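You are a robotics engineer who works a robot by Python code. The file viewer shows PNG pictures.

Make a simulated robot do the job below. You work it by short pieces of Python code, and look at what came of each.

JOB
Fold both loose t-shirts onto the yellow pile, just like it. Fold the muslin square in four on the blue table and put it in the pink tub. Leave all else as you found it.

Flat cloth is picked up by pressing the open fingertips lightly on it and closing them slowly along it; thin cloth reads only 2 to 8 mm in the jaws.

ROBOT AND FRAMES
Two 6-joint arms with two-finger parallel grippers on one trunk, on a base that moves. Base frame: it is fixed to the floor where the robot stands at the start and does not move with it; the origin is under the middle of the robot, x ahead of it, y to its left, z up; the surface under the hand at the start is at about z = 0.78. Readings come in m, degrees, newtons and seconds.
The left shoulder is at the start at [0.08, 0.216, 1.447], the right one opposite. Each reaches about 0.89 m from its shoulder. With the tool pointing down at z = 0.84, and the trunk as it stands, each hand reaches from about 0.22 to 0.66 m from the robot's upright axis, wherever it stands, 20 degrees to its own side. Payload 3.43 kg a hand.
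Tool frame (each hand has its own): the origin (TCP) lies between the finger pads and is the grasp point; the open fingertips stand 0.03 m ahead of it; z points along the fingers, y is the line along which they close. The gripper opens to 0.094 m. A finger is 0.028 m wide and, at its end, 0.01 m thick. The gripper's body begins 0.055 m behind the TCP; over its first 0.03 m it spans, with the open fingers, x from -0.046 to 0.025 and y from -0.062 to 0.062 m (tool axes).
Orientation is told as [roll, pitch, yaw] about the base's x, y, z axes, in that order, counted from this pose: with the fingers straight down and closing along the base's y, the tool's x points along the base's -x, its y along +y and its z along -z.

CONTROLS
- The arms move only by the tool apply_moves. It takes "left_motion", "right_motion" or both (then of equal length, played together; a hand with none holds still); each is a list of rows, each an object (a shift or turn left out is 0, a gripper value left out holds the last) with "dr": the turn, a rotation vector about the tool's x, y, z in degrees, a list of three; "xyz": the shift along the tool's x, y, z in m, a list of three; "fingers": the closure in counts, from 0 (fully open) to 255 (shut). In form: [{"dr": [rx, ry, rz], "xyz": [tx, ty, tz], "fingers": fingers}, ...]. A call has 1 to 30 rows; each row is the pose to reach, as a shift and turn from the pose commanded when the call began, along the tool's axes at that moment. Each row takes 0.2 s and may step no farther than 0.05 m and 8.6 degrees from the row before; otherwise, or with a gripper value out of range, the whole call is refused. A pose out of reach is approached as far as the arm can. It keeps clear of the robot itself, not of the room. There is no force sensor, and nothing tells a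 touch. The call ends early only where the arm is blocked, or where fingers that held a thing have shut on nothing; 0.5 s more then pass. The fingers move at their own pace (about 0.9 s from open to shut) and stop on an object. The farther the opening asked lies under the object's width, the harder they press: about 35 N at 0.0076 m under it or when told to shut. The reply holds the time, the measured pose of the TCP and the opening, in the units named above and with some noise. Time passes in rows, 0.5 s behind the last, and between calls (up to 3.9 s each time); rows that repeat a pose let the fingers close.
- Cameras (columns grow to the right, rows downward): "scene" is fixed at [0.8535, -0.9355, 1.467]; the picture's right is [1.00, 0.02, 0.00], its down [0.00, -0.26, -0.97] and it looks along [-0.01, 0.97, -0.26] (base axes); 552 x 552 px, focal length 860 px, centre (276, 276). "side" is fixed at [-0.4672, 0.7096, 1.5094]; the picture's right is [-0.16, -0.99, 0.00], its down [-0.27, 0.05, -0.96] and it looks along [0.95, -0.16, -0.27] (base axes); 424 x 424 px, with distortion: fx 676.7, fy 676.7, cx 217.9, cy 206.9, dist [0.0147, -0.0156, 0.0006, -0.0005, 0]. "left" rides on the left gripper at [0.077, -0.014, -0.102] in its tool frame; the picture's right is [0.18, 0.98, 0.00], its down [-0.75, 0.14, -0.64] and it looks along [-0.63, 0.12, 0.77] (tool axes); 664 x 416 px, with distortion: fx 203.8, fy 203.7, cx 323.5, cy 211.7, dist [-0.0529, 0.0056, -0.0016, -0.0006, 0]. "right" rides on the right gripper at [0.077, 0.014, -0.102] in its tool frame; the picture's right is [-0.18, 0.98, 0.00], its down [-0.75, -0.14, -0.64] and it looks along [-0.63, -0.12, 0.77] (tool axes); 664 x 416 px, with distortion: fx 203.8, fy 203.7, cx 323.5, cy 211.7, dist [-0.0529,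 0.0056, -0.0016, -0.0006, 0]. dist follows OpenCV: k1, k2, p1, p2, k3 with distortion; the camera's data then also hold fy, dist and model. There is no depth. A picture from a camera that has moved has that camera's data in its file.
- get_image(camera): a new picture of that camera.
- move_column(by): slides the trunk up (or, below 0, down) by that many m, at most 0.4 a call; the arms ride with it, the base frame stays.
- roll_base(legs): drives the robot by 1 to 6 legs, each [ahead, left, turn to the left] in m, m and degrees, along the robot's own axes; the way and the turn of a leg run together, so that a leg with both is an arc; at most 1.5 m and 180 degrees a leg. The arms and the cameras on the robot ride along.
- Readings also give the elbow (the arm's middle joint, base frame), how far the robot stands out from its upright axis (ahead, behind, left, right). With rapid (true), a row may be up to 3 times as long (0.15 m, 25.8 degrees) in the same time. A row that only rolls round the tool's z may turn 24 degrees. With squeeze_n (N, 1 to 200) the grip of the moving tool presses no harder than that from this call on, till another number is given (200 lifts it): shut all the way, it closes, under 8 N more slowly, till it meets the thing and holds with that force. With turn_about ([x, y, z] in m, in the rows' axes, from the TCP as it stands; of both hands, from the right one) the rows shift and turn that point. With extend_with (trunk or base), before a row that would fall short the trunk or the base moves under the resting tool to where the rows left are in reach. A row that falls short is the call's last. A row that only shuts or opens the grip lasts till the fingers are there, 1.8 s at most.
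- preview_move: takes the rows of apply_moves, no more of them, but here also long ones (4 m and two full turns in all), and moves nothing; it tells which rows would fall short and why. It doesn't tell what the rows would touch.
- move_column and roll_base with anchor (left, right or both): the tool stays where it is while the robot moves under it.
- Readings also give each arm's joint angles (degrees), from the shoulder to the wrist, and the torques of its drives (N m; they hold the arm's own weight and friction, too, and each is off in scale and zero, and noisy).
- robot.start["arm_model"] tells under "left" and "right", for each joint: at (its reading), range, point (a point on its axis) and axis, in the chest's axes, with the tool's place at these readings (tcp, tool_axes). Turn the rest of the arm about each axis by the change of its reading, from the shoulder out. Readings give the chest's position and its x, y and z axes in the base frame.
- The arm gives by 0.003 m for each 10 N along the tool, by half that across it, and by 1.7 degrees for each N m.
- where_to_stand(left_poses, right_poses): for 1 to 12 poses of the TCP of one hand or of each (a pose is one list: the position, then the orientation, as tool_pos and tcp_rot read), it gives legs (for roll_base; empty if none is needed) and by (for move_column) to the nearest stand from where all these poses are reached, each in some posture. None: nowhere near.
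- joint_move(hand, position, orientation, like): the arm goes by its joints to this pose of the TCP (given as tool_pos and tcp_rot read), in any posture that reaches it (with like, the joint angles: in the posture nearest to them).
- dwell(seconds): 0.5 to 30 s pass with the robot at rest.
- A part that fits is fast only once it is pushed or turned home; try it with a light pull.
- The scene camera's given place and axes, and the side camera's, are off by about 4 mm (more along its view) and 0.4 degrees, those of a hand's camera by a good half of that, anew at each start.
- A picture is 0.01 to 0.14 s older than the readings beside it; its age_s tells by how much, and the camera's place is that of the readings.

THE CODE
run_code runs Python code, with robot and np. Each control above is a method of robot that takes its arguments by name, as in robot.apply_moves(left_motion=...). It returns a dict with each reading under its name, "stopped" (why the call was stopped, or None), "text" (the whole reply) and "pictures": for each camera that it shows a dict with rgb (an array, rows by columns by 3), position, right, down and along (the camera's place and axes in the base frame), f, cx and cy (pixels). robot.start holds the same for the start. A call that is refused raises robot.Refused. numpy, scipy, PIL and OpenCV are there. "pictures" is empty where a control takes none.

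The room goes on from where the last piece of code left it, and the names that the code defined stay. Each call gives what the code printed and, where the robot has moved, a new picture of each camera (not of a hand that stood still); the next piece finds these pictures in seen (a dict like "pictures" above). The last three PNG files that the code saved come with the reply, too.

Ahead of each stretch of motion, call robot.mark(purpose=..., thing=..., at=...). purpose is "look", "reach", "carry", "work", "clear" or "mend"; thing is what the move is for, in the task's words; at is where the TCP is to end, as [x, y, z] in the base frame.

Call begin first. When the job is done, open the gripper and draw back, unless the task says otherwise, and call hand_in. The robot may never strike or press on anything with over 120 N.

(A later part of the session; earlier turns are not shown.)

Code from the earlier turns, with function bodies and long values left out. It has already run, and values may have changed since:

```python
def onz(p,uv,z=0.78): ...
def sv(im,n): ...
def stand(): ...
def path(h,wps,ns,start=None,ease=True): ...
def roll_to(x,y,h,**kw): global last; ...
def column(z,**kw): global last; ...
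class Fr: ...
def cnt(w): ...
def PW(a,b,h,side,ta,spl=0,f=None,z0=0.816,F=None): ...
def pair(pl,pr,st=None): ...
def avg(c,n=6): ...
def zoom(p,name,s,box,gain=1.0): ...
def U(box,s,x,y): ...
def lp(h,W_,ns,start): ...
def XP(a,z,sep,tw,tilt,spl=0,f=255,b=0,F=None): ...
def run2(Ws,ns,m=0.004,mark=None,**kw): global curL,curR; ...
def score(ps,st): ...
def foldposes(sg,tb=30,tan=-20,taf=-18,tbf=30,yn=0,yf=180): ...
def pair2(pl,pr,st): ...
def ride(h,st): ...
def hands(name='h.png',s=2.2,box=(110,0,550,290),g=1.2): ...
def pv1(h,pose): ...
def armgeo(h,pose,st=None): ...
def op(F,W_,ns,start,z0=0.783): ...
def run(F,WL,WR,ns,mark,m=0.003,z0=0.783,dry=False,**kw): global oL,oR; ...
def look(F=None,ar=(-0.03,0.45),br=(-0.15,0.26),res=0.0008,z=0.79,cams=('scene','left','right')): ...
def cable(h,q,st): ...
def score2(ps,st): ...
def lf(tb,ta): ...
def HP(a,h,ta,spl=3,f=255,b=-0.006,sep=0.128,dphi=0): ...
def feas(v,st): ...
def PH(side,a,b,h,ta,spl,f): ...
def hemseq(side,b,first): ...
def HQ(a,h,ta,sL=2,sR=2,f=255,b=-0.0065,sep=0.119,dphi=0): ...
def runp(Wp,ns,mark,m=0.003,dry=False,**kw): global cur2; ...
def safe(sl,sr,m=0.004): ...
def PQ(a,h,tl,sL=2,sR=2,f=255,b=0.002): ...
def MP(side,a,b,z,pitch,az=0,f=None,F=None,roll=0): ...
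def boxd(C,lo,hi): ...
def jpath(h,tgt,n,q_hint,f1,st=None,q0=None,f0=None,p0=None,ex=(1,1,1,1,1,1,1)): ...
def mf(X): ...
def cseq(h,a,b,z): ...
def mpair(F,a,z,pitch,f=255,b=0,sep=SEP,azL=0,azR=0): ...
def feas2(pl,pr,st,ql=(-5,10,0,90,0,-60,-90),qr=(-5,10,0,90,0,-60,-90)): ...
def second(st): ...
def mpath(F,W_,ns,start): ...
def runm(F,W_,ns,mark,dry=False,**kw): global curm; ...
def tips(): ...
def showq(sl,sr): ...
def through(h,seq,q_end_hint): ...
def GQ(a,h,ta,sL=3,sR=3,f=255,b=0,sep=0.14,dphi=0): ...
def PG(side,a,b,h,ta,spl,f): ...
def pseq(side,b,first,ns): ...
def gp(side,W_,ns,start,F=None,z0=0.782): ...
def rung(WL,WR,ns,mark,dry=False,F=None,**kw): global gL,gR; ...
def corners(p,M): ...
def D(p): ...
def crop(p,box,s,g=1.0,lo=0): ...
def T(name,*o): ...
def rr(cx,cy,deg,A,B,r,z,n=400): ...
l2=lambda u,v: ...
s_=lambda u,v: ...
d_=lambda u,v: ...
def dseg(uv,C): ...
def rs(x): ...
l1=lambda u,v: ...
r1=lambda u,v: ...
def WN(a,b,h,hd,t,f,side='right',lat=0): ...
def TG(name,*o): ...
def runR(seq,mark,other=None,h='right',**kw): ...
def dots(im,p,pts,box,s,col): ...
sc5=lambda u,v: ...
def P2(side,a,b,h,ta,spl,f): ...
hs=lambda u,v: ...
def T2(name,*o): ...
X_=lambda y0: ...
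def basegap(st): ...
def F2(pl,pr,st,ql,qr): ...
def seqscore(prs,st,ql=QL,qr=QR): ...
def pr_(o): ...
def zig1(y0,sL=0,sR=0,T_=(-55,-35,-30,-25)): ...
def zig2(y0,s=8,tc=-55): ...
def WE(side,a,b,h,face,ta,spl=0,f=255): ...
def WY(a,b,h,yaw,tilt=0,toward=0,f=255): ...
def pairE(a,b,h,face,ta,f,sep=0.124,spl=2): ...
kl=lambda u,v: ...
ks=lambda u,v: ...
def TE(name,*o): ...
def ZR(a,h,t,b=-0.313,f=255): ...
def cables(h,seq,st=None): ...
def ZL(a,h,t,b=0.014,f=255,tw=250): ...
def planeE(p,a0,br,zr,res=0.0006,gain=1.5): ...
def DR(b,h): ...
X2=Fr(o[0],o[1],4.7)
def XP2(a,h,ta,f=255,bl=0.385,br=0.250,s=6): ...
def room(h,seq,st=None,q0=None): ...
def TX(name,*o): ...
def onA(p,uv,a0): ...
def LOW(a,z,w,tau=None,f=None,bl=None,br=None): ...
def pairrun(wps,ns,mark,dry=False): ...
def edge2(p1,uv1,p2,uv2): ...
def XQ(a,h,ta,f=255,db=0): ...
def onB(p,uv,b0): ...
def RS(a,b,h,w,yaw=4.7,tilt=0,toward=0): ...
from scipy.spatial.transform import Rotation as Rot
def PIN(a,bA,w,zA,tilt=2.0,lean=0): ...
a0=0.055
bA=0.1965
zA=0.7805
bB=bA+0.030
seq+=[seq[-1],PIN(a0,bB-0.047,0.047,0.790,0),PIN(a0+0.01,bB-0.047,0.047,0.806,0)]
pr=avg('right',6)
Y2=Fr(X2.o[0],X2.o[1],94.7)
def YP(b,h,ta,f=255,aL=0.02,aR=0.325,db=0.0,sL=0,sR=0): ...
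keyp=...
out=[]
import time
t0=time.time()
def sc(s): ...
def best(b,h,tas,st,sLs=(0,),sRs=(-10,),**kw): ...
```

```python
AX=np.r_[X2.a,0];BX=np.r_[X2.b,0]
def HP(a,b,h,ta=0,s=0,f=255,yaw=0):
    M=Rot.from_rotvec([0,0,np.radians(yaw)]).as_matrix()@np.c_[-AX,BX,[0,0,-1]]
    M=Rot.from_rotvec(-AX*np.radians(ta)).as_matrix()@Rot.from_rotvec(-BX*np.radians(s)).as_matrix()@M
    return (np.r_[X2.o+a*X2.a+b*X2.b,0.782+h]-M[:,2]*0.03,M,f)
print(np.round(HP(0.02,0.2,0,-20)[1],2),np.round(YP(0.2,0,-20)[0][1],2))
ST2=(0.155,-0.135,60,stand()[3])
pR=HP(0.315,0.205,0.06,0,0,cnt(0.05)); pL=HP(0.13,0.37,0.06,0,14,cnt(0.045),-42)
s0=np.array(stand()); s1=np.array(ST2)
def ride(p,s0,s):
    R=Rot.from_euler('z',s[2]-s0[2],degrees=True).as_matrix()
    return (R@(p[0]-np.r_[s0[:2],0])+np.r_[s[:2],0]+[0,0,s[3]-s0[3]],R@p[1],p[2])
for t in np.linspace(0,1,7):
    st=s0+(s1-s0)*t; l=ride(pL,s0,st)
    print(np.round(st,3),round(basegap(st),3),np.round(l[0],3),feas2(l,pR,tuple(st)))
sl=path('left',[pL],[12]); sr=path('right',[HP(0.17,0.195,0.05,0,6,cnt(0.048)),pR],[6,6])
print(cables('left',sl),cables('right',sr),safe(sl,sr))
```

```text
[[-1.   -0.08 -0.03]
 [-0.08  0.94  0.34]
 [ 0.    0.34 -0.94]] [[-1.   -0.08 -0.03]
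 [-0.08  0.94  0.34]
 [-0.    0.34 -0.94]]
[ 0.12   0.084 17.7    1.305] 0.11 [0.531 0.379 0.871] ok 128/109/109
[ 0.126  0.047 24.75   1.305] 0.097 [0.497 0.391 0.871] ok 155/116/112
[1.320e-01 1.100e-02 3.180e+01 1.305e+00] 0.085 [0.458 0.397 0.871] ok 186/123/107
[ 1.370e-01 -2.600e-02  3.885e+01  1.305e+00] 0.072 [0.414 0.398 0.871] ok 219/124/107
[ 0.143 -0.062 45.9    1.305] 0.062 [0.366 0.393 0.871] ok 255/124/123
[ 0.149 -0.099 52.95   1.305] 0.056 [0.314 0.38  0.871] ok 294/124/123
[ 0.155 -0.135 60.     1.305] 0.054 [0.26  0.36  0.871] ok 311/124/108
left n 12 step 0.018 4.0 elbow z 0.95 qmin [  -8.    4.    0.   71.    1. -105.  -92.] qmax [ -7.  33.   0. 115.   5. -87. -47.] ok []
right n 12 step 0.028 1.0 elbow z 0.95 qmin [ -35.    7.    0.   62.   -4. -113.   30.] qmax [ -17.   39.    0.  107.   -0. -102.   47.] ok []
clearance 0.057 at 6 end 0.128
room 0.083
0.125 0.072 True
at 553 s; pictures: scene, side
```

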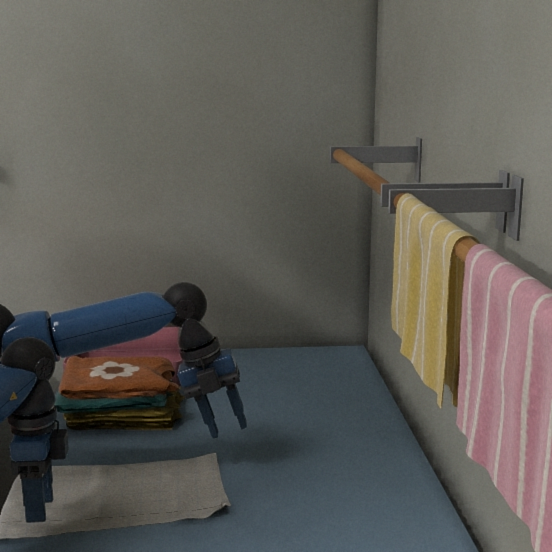

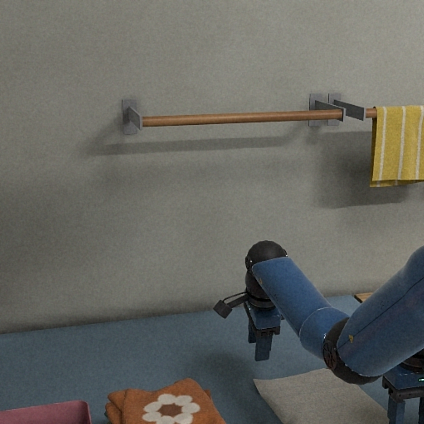

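```python
for pL in (HP(0.03,0.20,0.035,0,8,cnt(0.045)),HP(0.03,0.24,0.035,0,8,cnt(0.045))):
    for t in np.linspace(0,1,5):
        st=s0+(s1-s0)*t
        print(np.round(st,3),round(basegap(st),3),feas2(pL,pR,tuple(st)))
    sl=path('left',[HP(0.20,0.37,0.06,0,16,cnt(0.042),-55),pL],[8,10]); sr=path('right',[HP(0.19,0.19,0.05,0,6,cnt(0.048)),pR,pR],[6,6,6])
    print(cables('left',sl),cables('right',sr),safe(sl,sr))
```

```text
[ 0.12   0.084 17.7    1.305] 0.11 ok  59/ 60/111
[ 0.129  0.029 28.275  1.305] 0.092 ok  69/ 62/111
[ 1.370e-01 -2.600e-02  3.885e+01  1.305e+00] 0.072 ok  80/ 64/111
[ 0.146 -0.08  49.425  1.305] 0.059 ok  91/ 63/111
[ 0.155 -0.135 60.     1.305] 0.054 ok  99/ 60/111
left n 18 step 0.029 5.6 elbow z 0.94 qmin [ -39.   -4.    0.   71.   -4. -109.  -92.] qmax [ -6.  33.   0. 121.   5. -87.  25.] ok []
right n 18 step 0.028 1.0 elbow z 0.95 qmin [ -34.    7.    0.   62.   -4. -113.   30.] qmax [ -17.   39.    0.  107.   -0. -102.   46.] ok []
clearance 0.06 at 17 end 0.06
room 0.082
0.061 0.074 True
[ 0.12   0.084 17.7    1.305] 0.11 ok  86/ 77/111
[ 0.129  0.029 28.275  1.305] 0.092 ok  96/ 79/111
[ 1.370e-01 -2.600e-02  3.885e+01  1.305e+00] 0.072 ok 107/ 79/111
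[ 0.146 -0.08  49.425  1.305] 0.059 ok 116/ 77/111
[ 0.155 -0.135 60.     1.305] 0.054 ok 124/ 72/111
left n 18 step 0.024 5.6 elbow z 0.94 qmin [ -32.   -7.    0.   71.   -3. -109.  -92.] qmax [ -6.  33.   0. 123.   5. -87.  18.] ok []
right n 18 step 0.028 1.0 elbow z 0.95 qmin [ -34.    7.    0.   62.   -4. -113.   30.] qmax [ -17.   39.    0.  107.   -0. -102.   46.] ok []
clearance 0.062 at 6 end 0.087
room 0.082
0.077 0.074 True
at 553 s; pictures: scene, side
```

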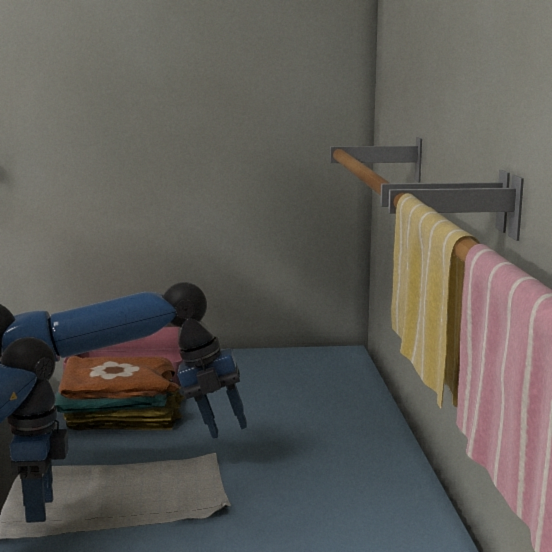

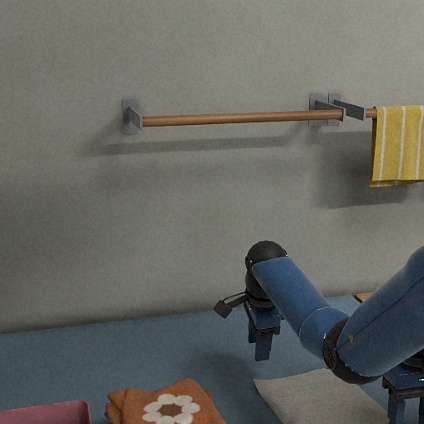

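```python
pL=HP(0.025,0.20,0.04,0,8,cnt(0.045))
sl=path('left',[HP(0.20,0.37,0.06,0,16,cnt(0.042),-55),pL],[8,10]); sr=path('right',[HP(0.19,0.19,0.05,0,6,cnt(0.048)),pR,pR],[7,8,3])
runR(sr,'mend',other=sl)
pr0=avg('right',6)
robot.mark(purpose='mend',thing='muslin square',at=pR[0].tolist())
roll_to(0.155,-0.135,60,anchor='both')
pr=avg('right',8); sv(crop(pr,(200,70,460,250),4.5,1.4),'c.png')
o=look(X2,(-0.05,0.37),(0.12,0.30),0.0005,0.783,('scene','left','right'))
```

```text
left n 18 step 0.030 5.6 elbow z 0.94 qmin [ -40.   -5.    0.   71.   -4. -110.  -92.] qmax [ -6.  33.   0. 122.   5. -87.  25.] ok []
right n 18 step 0.021 0.9 elbow z 0.95 qmin [ -34.    7.    0.   62.   -4. -113.   30.] qmax [ -17.   39.    0.  107.   -0. -102.   47.] ok []
clearance 0.057 at 6 end 0.059
room 0.082
t 557.1 stopped None stand [ 0.12   0.084 17.7    1.305]
left [0.4432, 0.201, 0.8519] [0.3, -7.8, 4.8] w 0.0431 cmd [0.4434 0.2014 0.8517] q [-39.9, -4.3, 0.0, 121.8, -4.0, -110.5, 25.0] tq [0.81, 6.97, -0.1, 5.85, 0.05, -0.08, -0.04]
right [0.7363, 0.2302, 0.8722] [-0.2, -0.3, 4.7] w 0.0496 cmd [0.7361 0.2304 0.872 ] q [-16.7, 39.1, 0.0, 62.9, -0.4, -101.9, 30.0] tq [-1.09, 12.33, 0.29, 4.54, 0.03, 0.42, 0.07]
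t 563.6 stopped None stand [ 0.152 -0.131 60.6    1.305]
left [0.4438, 0.2026, 0.8515] [-0.2, -8.0, 4.9] w 0.0431 cmd [0.4438 0.2026 0.8515] q [-39.0, 15.1, 0.0, 97.9, 2.5, -105.3, -15.6] tq [0.44, 13.37, -0.06, 6.06, 0.04, 0.02, -0.01]
right [0.736, 0.231, 0.8717] [0.1, -0.3, 4.9] w 0.0496 cmd [0.736  0.231  0.8717] q [11.5, 31.5, 0.0, 76.2, -0.1, -107.4, 43.9] tq [-1.29, 11.54, 0.0, 3.76, 0.09, 0.35, 0.08]
at 564 s; pictures: scene, right, left, side, c.png, o.png
```

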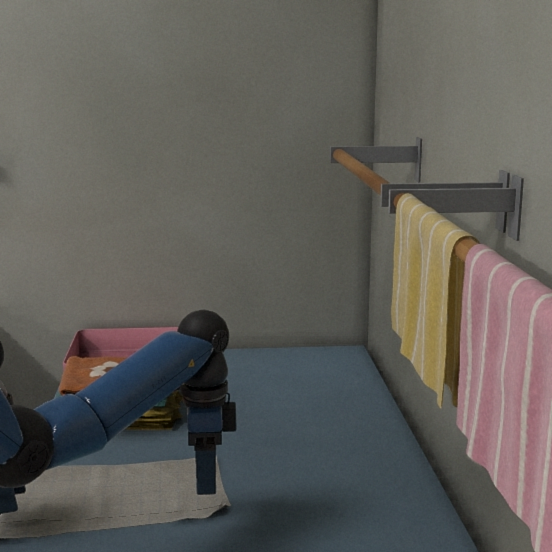

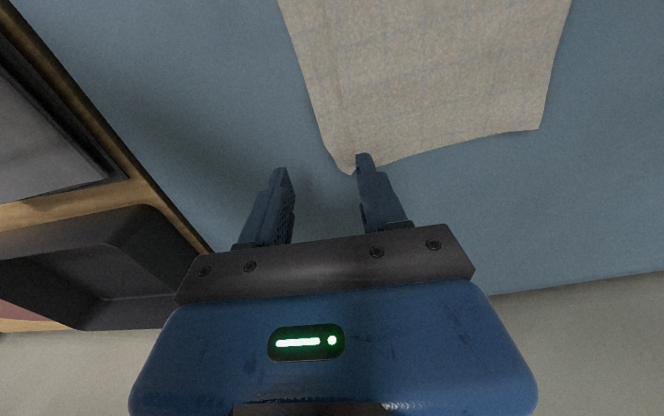

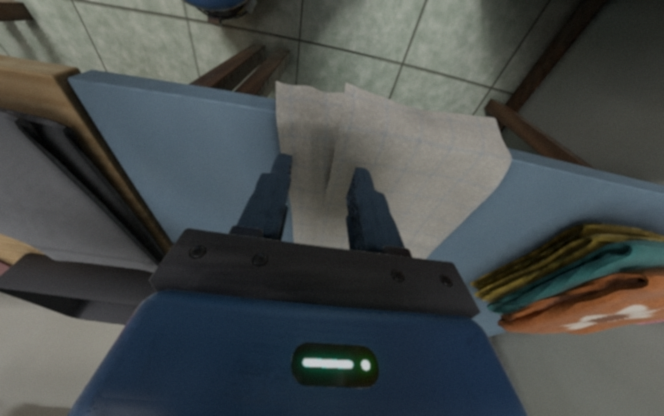

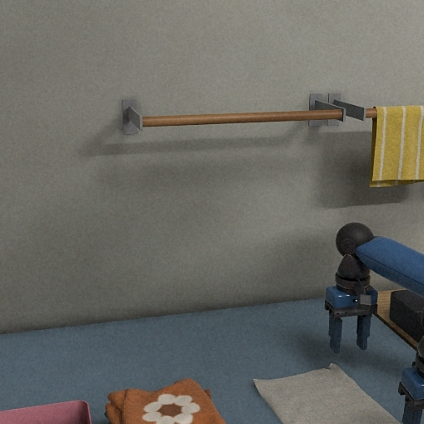

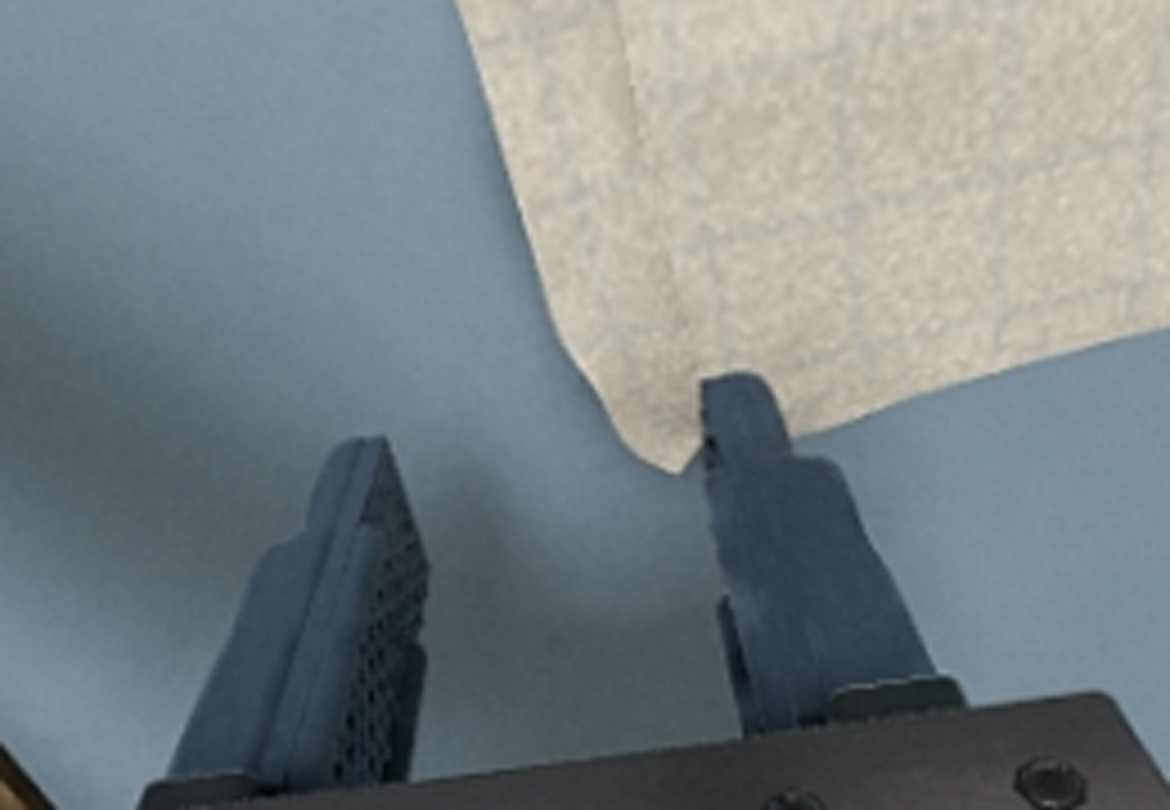

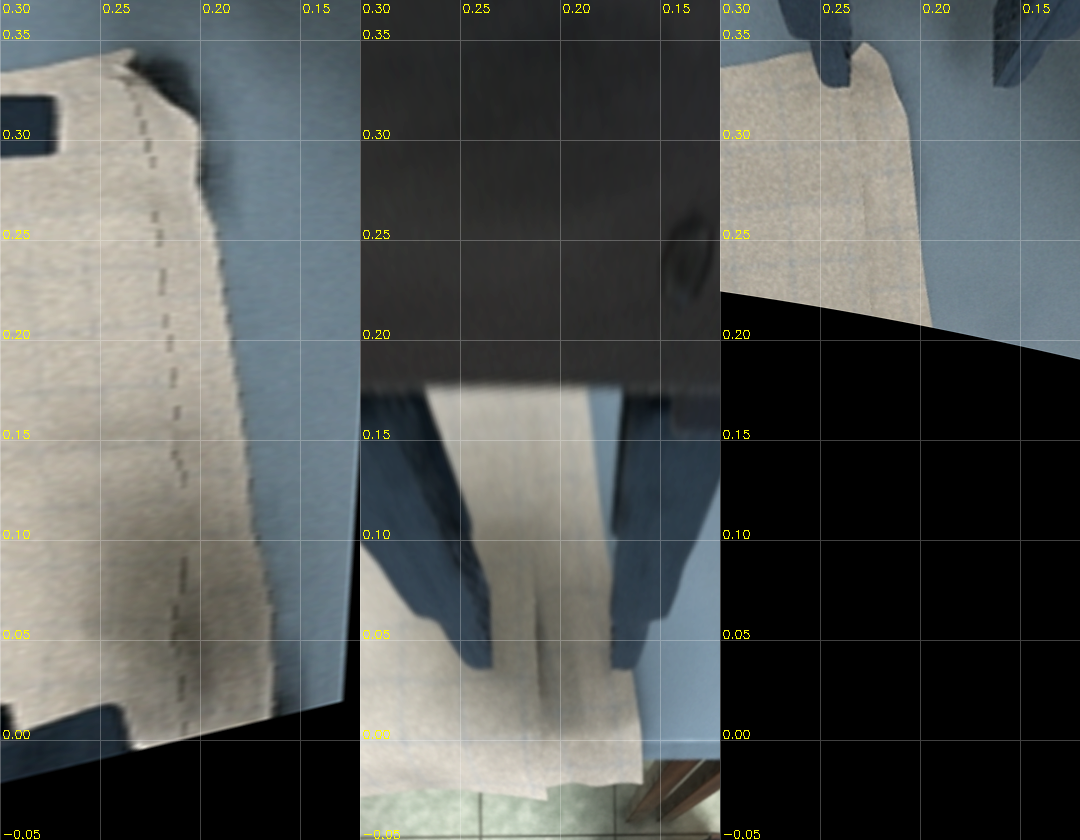

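```python
ps=avg('scene',10); pd=avg('side',10); pr=avg('right',10)
sv(crop(ps,(185,485,245,530),16,1.6),'s.png'); sv(crop(pd,(305,350,365,395),16,1.4),'d.png'); sv(crop(pr,(310,125,380,185),14,1.5),'c.png')
```

```text
at 564 s; pictures: s.png, d.png, c.png
```

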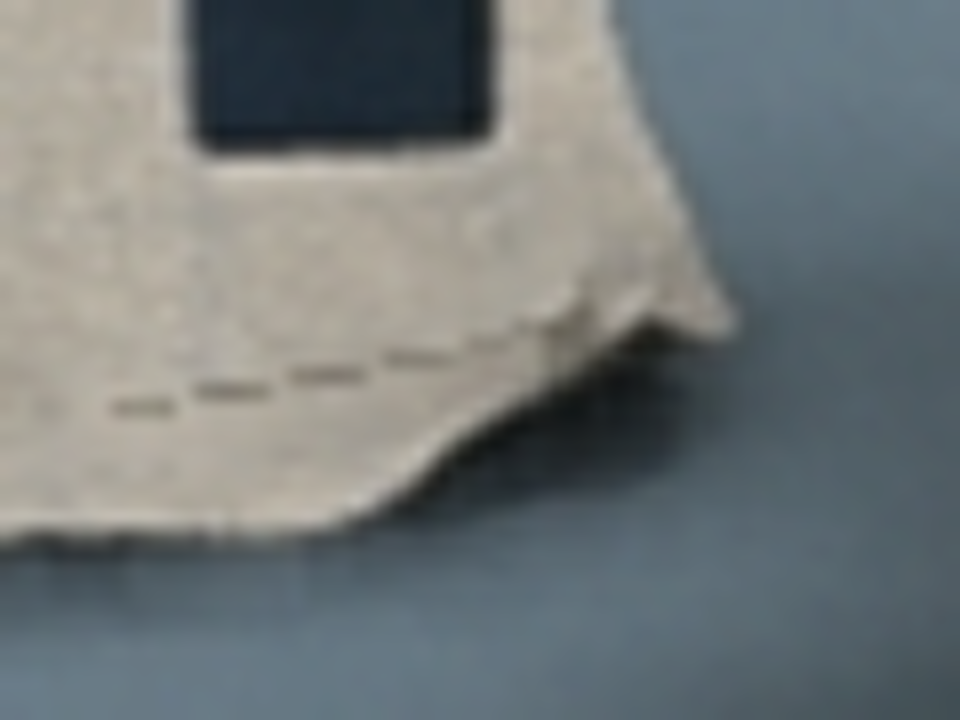

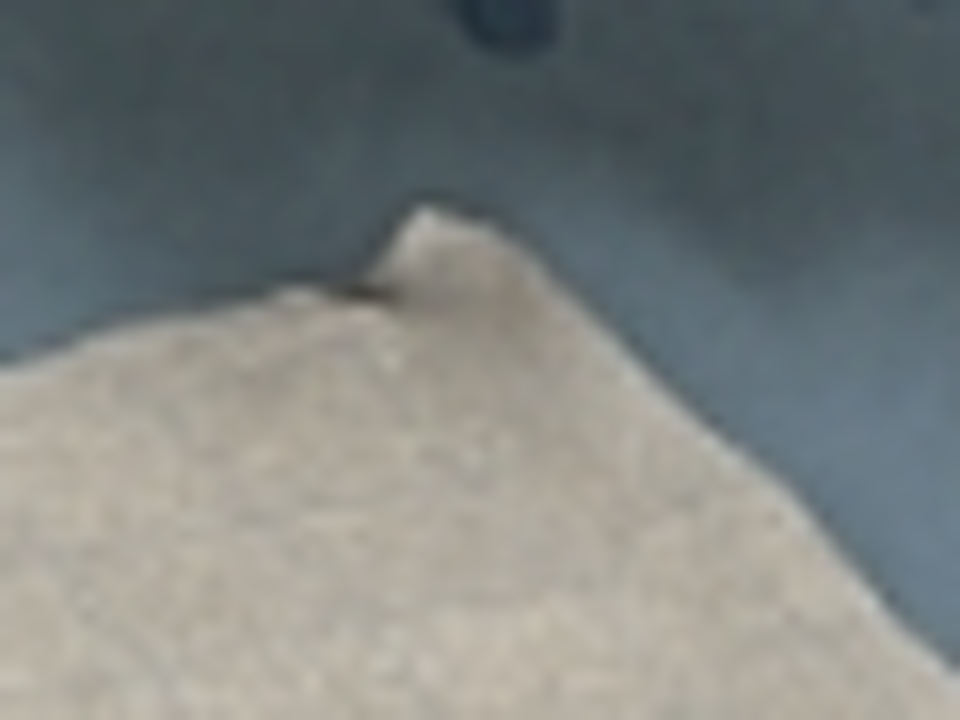

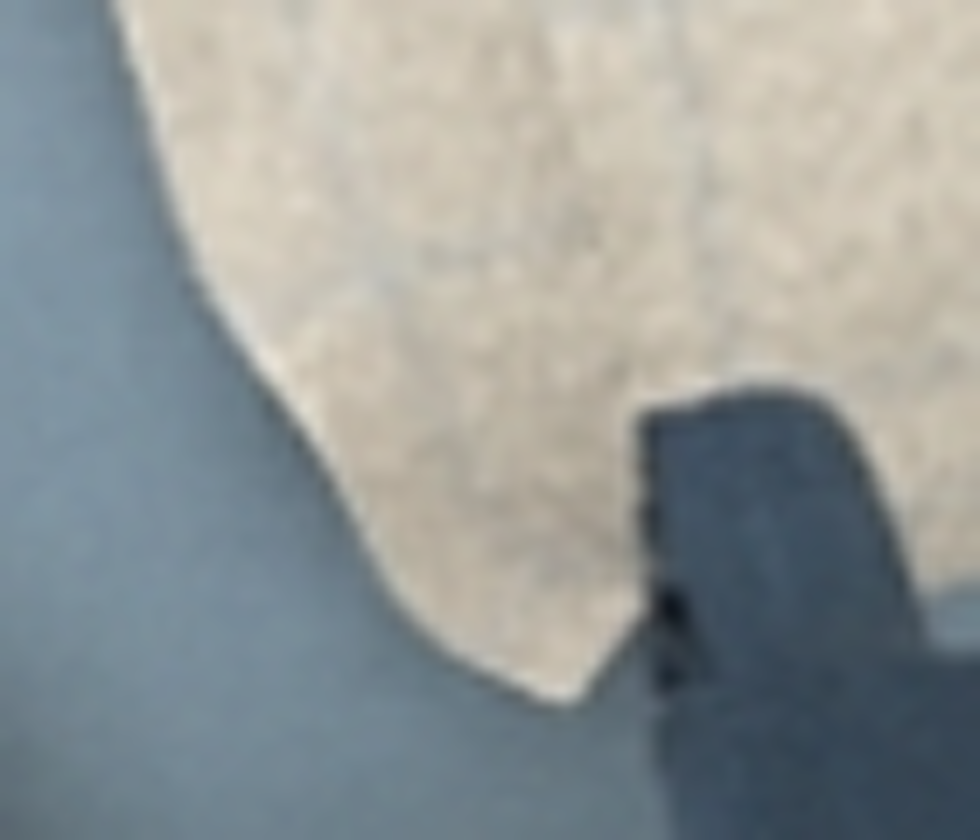

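```python
def px(box,s,u,v): return (box[0]+u/s-0.5,box[1]+v/s-0.5)
uR=px((310,125),14,575,705); uD=px((305,350),16,425,205); uS=px((185,485),16,650,300)
print(uR,uD,uS)
uS2=(uS[0]+3,uS[1]-3.9)
TX('R+S',(pr,uR),(ps,uS2)); TX('R+D',(pr,uR),(pd,uD)); TX('all',(pr,uR),(pd,uD),(ps,uS2))
for z in (0.782,0.79,0.80):
    print(z,[np.round(np.ravel(X2.inv(onz(pr,px((310,125),14,*u),z)[:2])),4).tolist() for u in [(575,705),(400,610),(300,430),(200,280),(110,0),(560,100),(600,400),(640,610)]])
```

```text
(350.57142857142856, 174.85714285714286) (331.0625, 362.3125) (225.125, 503.25)
R+S [[0.3419 0.2281]] 0.7964 [0.0005, 0.0005]
R+D [[0.3435 0.2306]] 0.7976 [0.0036, 0.0036]
all [[0.3432 0.2303]] 0.7968 [0.0029, 0.0042, 0.0014]
0.782 [[0.3499, 0.2287], [0.3395, 0.2167], [0.3241, 0.2116], [0.312, 0.2066], [0.2925, 0.2043], [0.3042, 0.2323], [0.3257, 0.2329], [0.3428, 0.2343]]
0.79 [[0.3452, 0.2283], [0.3352, 0.2168], [0.3205, 0.2119], [0.3088, 0.2072], [0.2902, 0.2049], [0.3013, 0.2318], [0.3219, 0.2323], [0.3383, 0.2336]]
0.8 [[0.3392, 0.2278], [0.3298, 0.217], [0.3159, 0.2124], [0.3049, 0.2078], [0.2872, 0.2057], [0.2978, 0.231], [0.3173, 0.2317], [0.3327, 0.2329]]
at 564 s; pictures: none, as the robot has not moved
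```

```python
def BP(a,b,w,z,yaw=0,tilt=0,f=None):
    "inner tip edge of the +b finger at (a,b,z); tilt>0 lowers the other finger"
    Rz=Rot.from_rotvec([0,0,np.radians(yaw)]).as_matrix()
    M=Rz@Rot.from_rotvec(AX*np.radians(tilt)).as_matrix()@np.c_[-AX,BX,[0,0,-1]]
    return (np.r_[X2.o+a*X2.a+b*X2.b,z]-M[:,1]*w/2-M[:,2]*0.03,M,cnt(w) if f is None else f)
sr=path('right',[BP(0.319,0.222,0.04,0.812,36,1),BP(0.321,0.222,0.04,0.792,40,1.5),BP(0.321,0.222,0.04,0.783,40,1.5)],[5,3,3])
sl=path('left',[BP(0.025,0.200,0.032,0.803,0,0),BP(0.025,0.198,0.031,0.790,0,0),BP(0.025,0.198,0.031,0.7810,0,0)],[5,3,3])
print(cables('left',sl))
runR(sr,'mend',other=sl)
pr=avg('right',8); pl=avg('left',8)
sv(np.hstack([np.asarray(crop(pl,(240,90,410,230),4,1.4)),np.asarray(crop(pr,(240,90,410,230),4,1.4))]),'c.png')
```

```text
0.051
left n 11 step 0.006 1.6 elbow z 0.97 qmin [ -43.   16.    0.   86.    0. -108.  -15.] qmax [ -41.   19.    0.   95.    2. -104.  -13.] ok []
right n 11 step 0.007 7.2 elbow z 1.02 qmin [  13.   32.    0.   62.    0. -106.    2.] qmax [ 14.  33.   0.  75.   2. -96.  36.] ok []
clearance 0.091 at 3 end 0.099
room 0.077
t 566.1 stopped None stand [ 0.152 -0.131 60.6    1.305]
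left [0.4493, 0.1843, 0.8111] [0.0, 0.2, 4.9] w 0.0314 cmd [0.4489 0.1843 0.811 ] q [-42.4, 18.1, 0.0, 86.5, 0.0, -104.7, -13.0] tq [0.97, 13.89, -0.06, 5.71, -0.03, -0.17, -0.06]
right [0.7553, 0.2334, 0.813] [1.5, 0.0, 44.6] w 0.0405 cmd [0.7553 0.2331 0.8125] q [13.5, 33.4, 0.0, 62.3, 1.5, -95.7, 2.4] tq [-1.25, 11.65, 0.24, 3.87, 0.1, 0.38, 0.11]
at 567 s; pictures: scene, right, left, side, c.png
```

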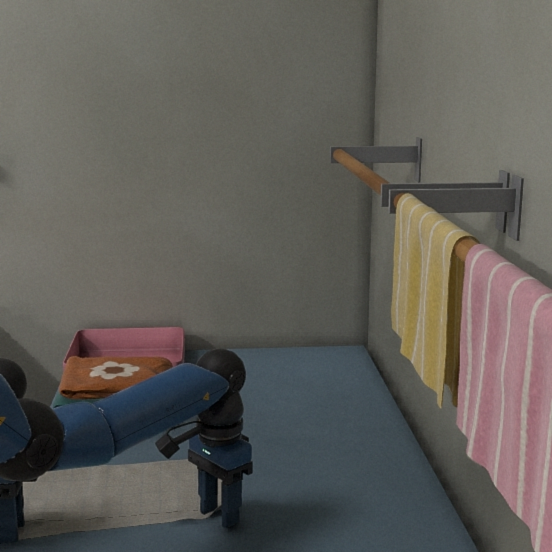

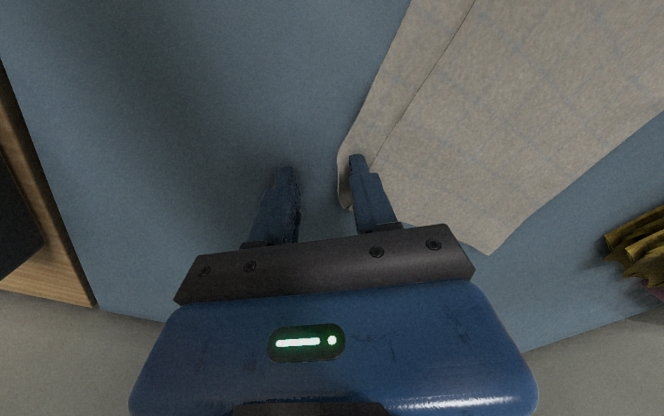

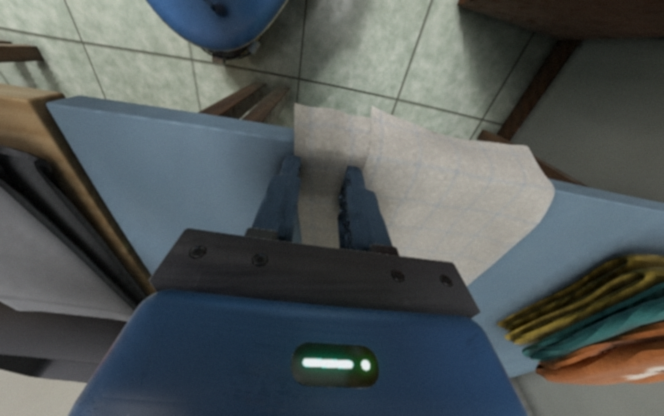

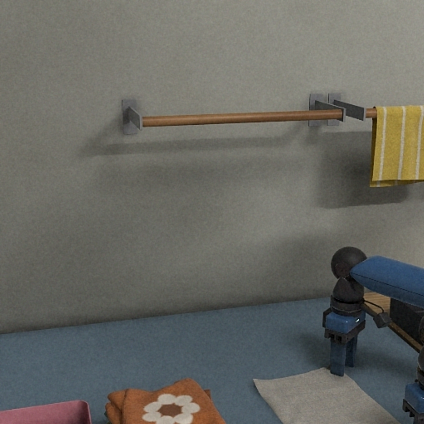

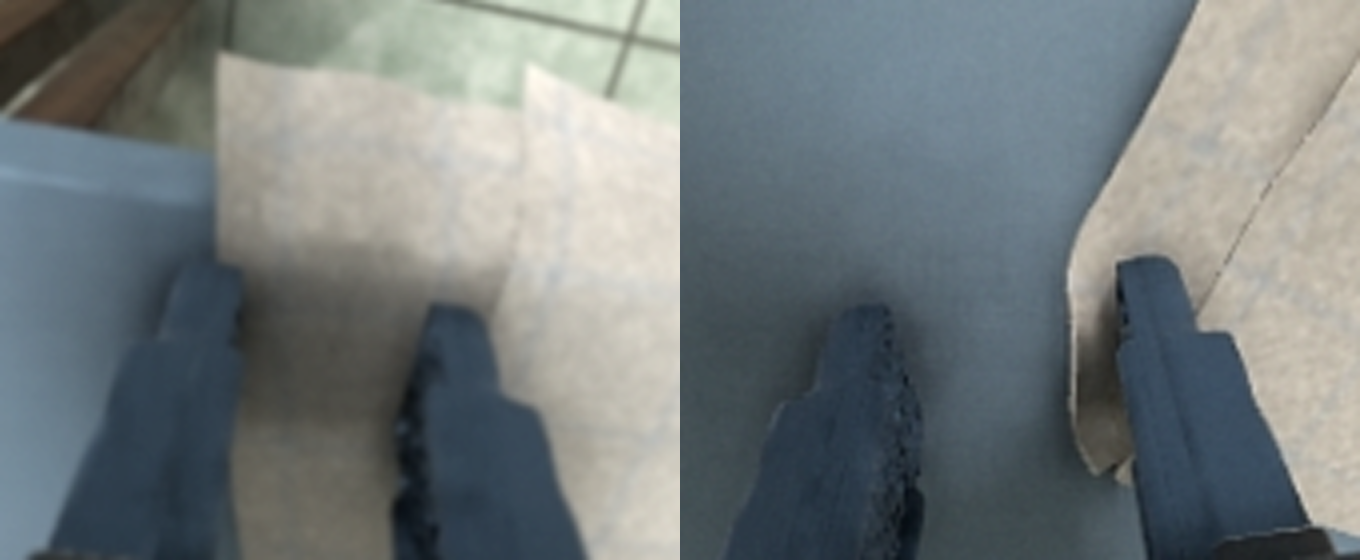

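```python
zL=0.7793
sl=[BP(0.025,0.198,0.031,zL)]*2+[BP(0.025,0.198,w,zL) for w in (0.027,0.023,0.019,0.015)]+[BP(0.025,0.198,0.006,zL,f=255),BP(0.025,0.198,0.003,zL,f=255),BP(0.025,0.198,0.003,zL+0.001,f=255)]
sr=[BP(0.321,0.222,w,0.783,40,1.5) for w in (0.036,0.032,0.028,0.024,0.020,0.015)]+[BP(0.321,0.222,0.006,0.7828,40,1.5,255),BP(0.321,0.222,0.003,0.7828,40,1.5,255),BP(0.321,0.222,0.003,0.7832,40,1.5,255)]
sl+=[BP(0.025,0.197,0.003,0.790,f=255),BP(0.024,0.197,0.003,0.805,f=255)]
sr+=[BP(0.322,0.221,0.003,0.792,35,1,255),BP(0.323,0.220,0.003,0.805,28,0,255)]
runR(sr,'mend',other=sl)
pr=avg('right',8); pl=avg('left',8); ps=avg('scene',6)
sv(np.hstack([np.asarray(crop(pl,(240,90,410,230),4,1.4)),np.asarray(crop(pr,(240,90,410,230),4,1.4))]),'c.png')
zoom(ps,'s.png',4,(0,420,276,552),1.3)
```

```text
left n 11 step 0.015 0.0 elbow z 0.97 qmin [ -43.   18.    0.   85.    0. -108.  -14.] qmax [ -41.   20.    0.   89.    0. -104.  -13.] ok []
right n 11 step 0.013 7.1 elbow z 1.02 qmin [  12.   33.    0.   62.   -0. -100.    2.] qmax [ 14.  34.   0.  66.   1. -95.  16.] ok []
clearance 0.088 at 10 end 0.088
room 0.075
t 569.3 stopped None stand [ 0.152 -0.131 60.6    1.305]
left [0.4467, 0.1972, 0.8352] [0.1, -0.1, 4.9] w 0.0017 cmd [0.4469 0.1971 0.835 ] q [-40.8, 18.8, 0.0, 89.8, 0.0, -108.4, -14.6] tq [0.65, 13.49, -0.05, 5.85, -0.01, -0.34, -0.01]
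right [0.7436, 0.2447, 0.835] [0.1, -0.1, 32.6] w 0.0015 cmd [0.7437 0.2448 0.835 ] q [11.3, 33.5, 0.0, 66.1, 0.1, -99.4, 16.5] tq [-0.44, 11.49, 0.39, 4.12, -0.2, 0.37, 0.02]
at 569 s; pictures: scene, right, left, side, c.png, s.png
```

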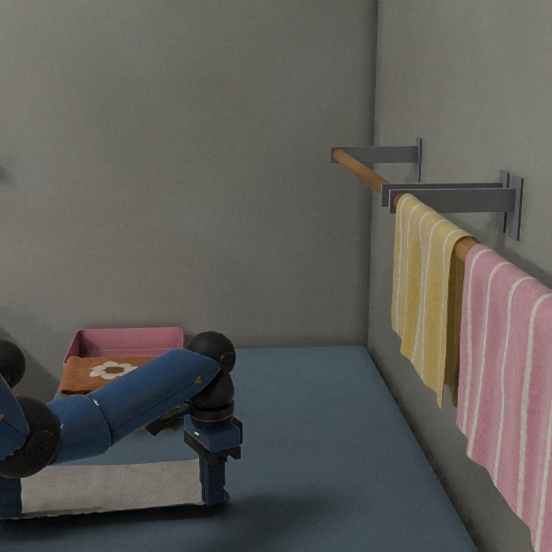

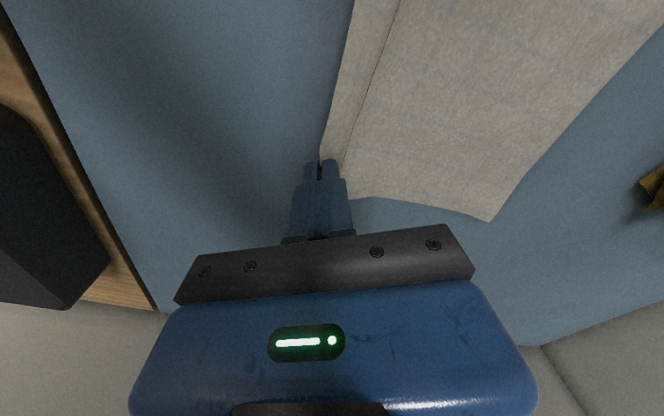

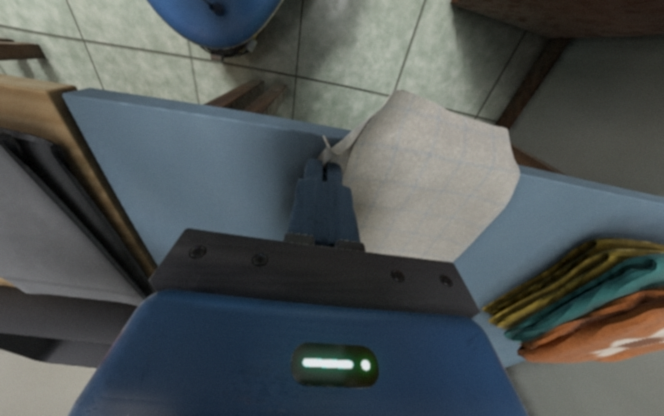

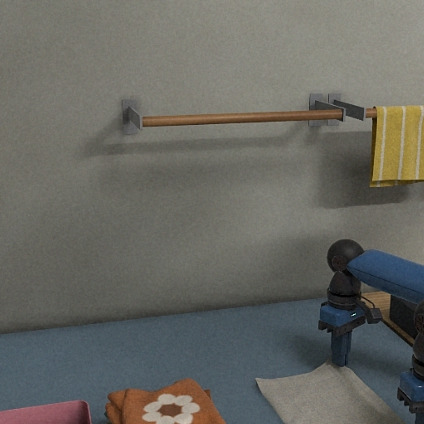

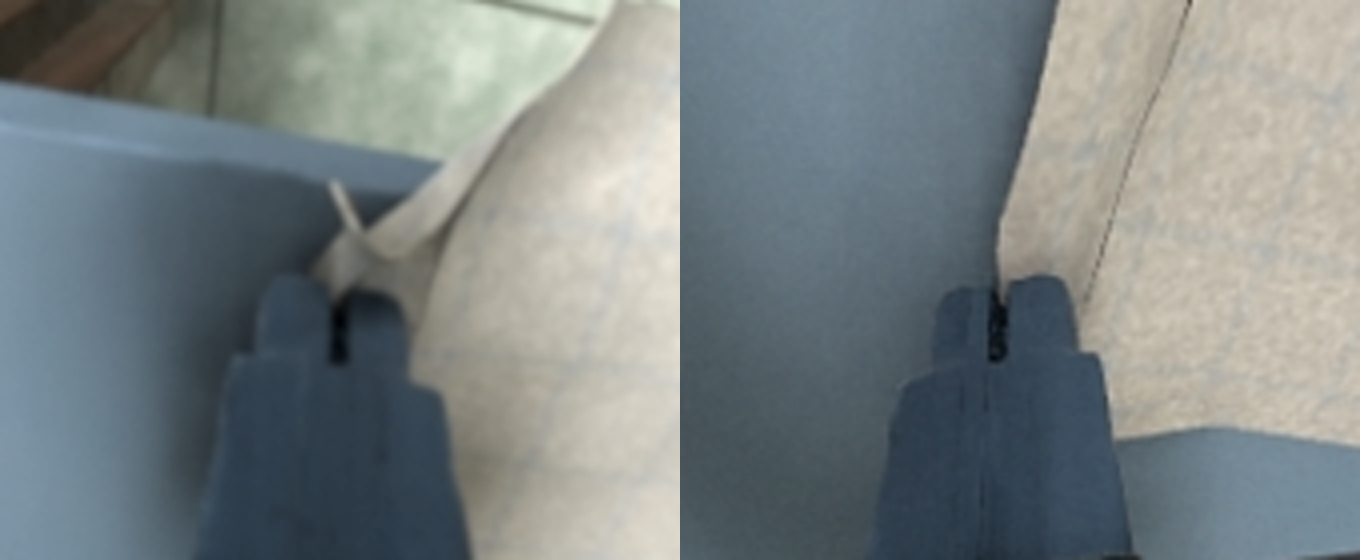

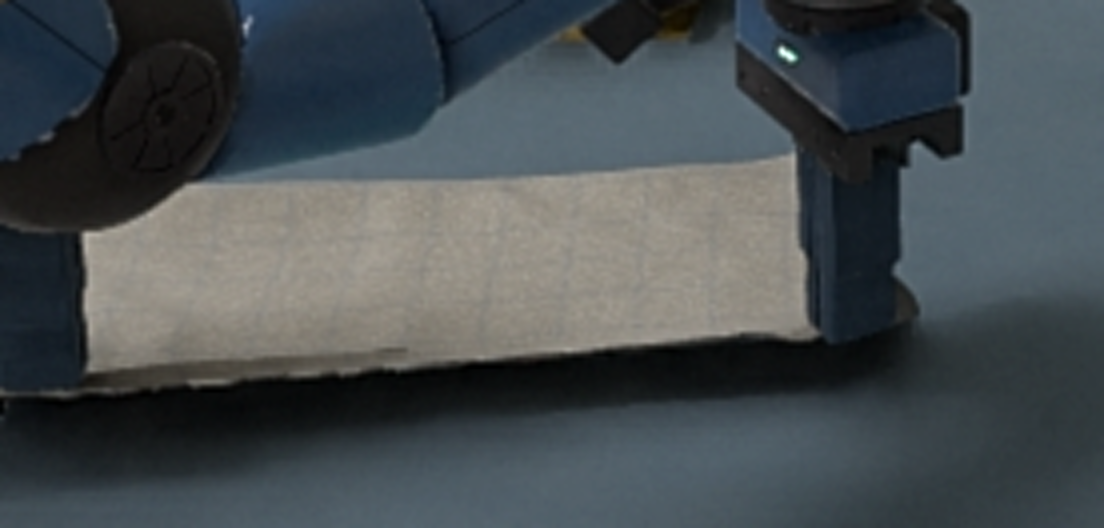

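```python
AL,AR=0.024,0.321
def ZP(b,h,ta,f=255,yr=10,sR=0,sL=0,db=0,da=0): return (HP(AL+da,b,h,ta,sL,f),HP(AR+da,b+db,h,ta,sR,f,yr))
pairrun([ZP(0.205,0.055,-8,yr=14,db=0.008)],[3],'mend')
robot.mark(purpose='mend',thing='muslin square',at=(ZP(0.205,0.245,-8)[1][0]).tolist())
column(1.49)
pr=avg('right',4); pl=avg('left',4); ps=avg('scene',4)
zoom(ps,'s.png',3,(0,230,330,552),1.3)
```

```text
cable 0.048 0.148
left n 3 step 0.011 2.7 elbow z 0.98 qmin [ -44.   20.    0.   90.   -8. -112.  -15.] qmax [ -42.   20.    0.   94.   -3. -109.  -14.] ok []
right n 3 step 0.011 5.4 elbow z 1.01 qmin [  13.   29.    0.   70.    2. -103.   20.] qmax [  15.   32.    0.   79.    6. -101.   29.] ok []
clearance 0.086 at 0 end 0.086
room 0.110
t 570.5 stopped None stand [ 0.152 -0.131 60.6    1.305]
left [0.4464, 0.2027, 0.8669] [8.2, -0.1, 4.9] w 0.0017 cmd [0.4465 0.2024 0.8667] q [-43.7, 19.2, 0.0, 94.7, -8.6, -111.9, -15.1] tq [0.3, 13.96, -0.06, 5.54, -0.34, -0.07, -0.04]
right [0.7414, 0.2345, 0.8668] [7.8, -1.8, 18.5] w 0.0015 cmd [0.7418 0.2348 0.8667] q [14.0, 29.2, 0.0, 78.8, 6.2, -102.7, 29.3] tq [-0.61, 11.55, 0.09, 4.06, 0.05, 0.62, 0.06]
t 573.4 stopped None stand [ 0.152 -0.131 60.6    1.49 ]
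left [0.4462, 0.2026, 1.0511] [8.1, -0.1, 4.9] w 0.0017 cmd [0.4462 0.2026 1.0511] q [-43.7, 19.1, 0.0, 94.8, -8.6, -111.8, -15.1] tq [0.21, 13.58, -0.12, 5.88, -0.32, -0.28, 0.01]
right [0.7418, 0.2354, 1.0503] [7.7, -1.8, 18.5] w 0.0015 cmd [0.7418 0.2354 1.0503] q [14.0, 29.3, 0.0, 78.4, 6.1, -102.4, 29.3] tq [-0.87, 10.99, 0.19, 4.13, 0.17, 0.46, 0.14]
at 574 s; pictures: scene, right, left, side, s.png
```

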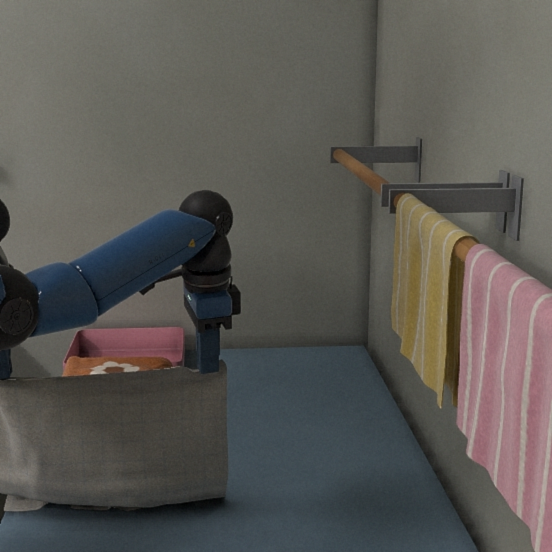

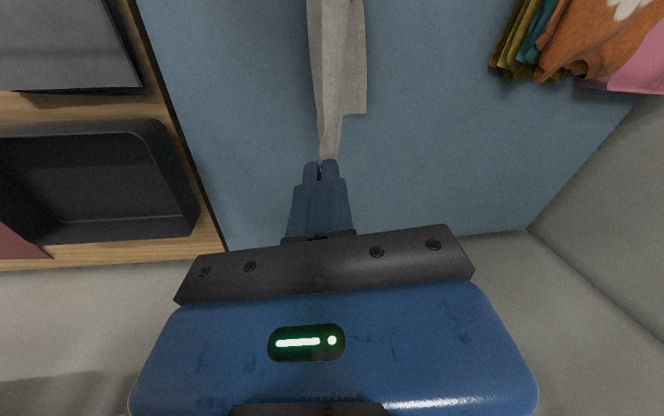

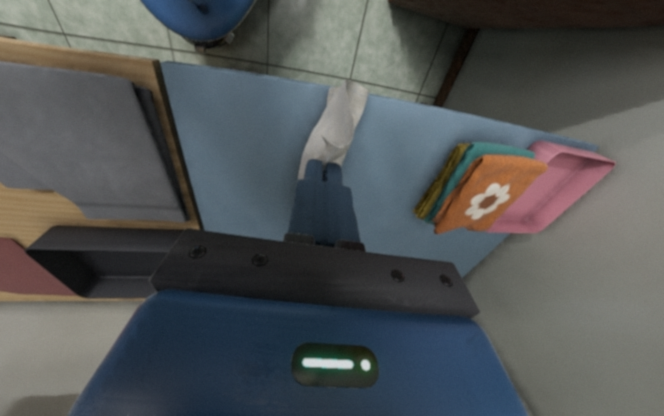

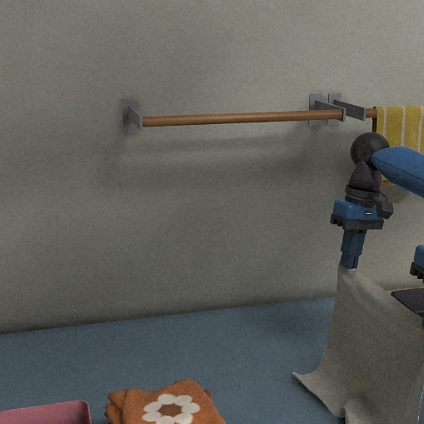

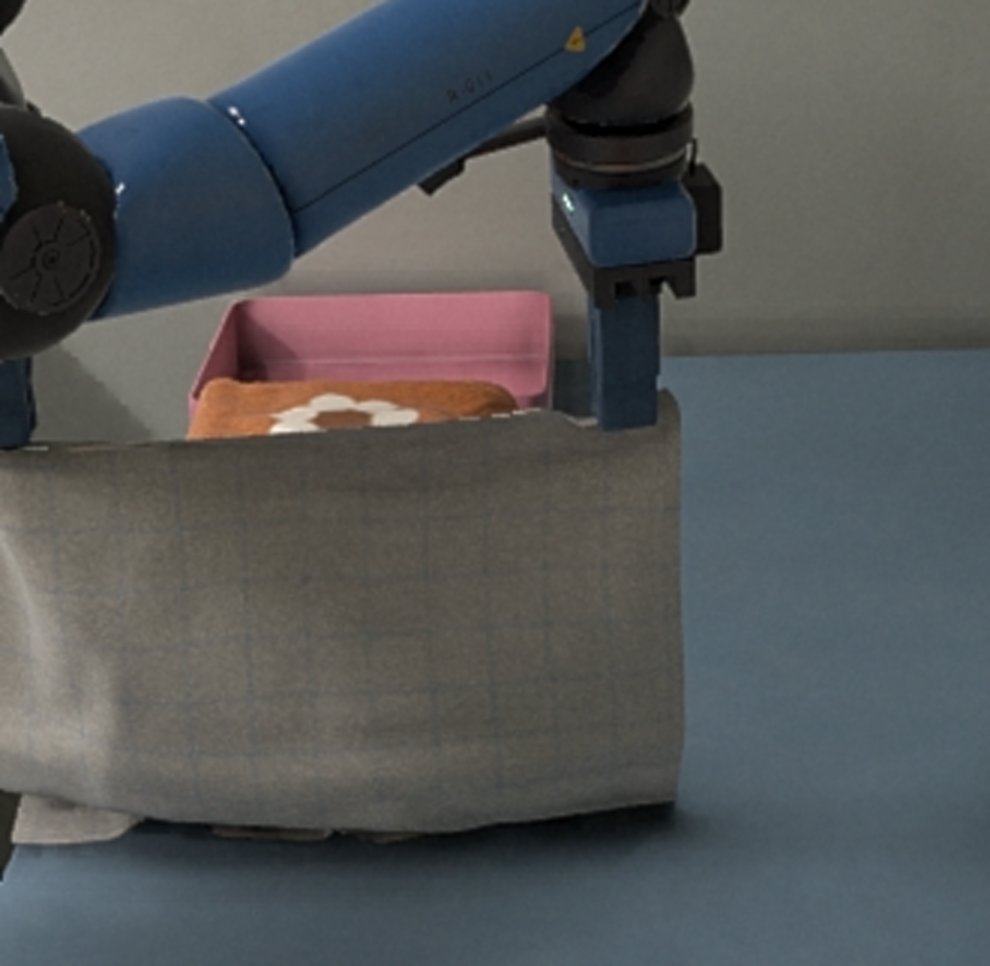

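```python
pairrun([ZP(0.25,0.32,-30,yr=10),ZP(0.335,0.385,-52,yr=8)],[5,6],'mend')
pr=avg('right',4); pl=avg('left',4); ps=avg('scene',4); pd=avg('side',4)
zoom(ps,'s.png',3,(0,230,330,552),1.3); zoom(pd,'d.png',4,(224,174,424,424),1.3)
```

```text
cable 0.035 0.15
left n 11 step 0.018 4.4 elbow z 1.16 qmin [ -49.   20.    0.   96.  -53. -114.  -32.] qmax [ -46.   23.    0.  101.  -13. -104.  -16.] BAD [(2, np.float64(0.002), np.float64(0.7)), (3, np.float64(0.002), np.float64(0.7))]
right n 11 step 0.018 4.5 elbow z 1.18 qmin [  16.   27.    0.   82.   10. -103.   30.] qmax [ 19.  29.   0.  93.  39. -82.  38.] ok []
clearance 0.087 at 0 end 0.12
room 0.324
at 574 s; pictures: s.png, d.png
```

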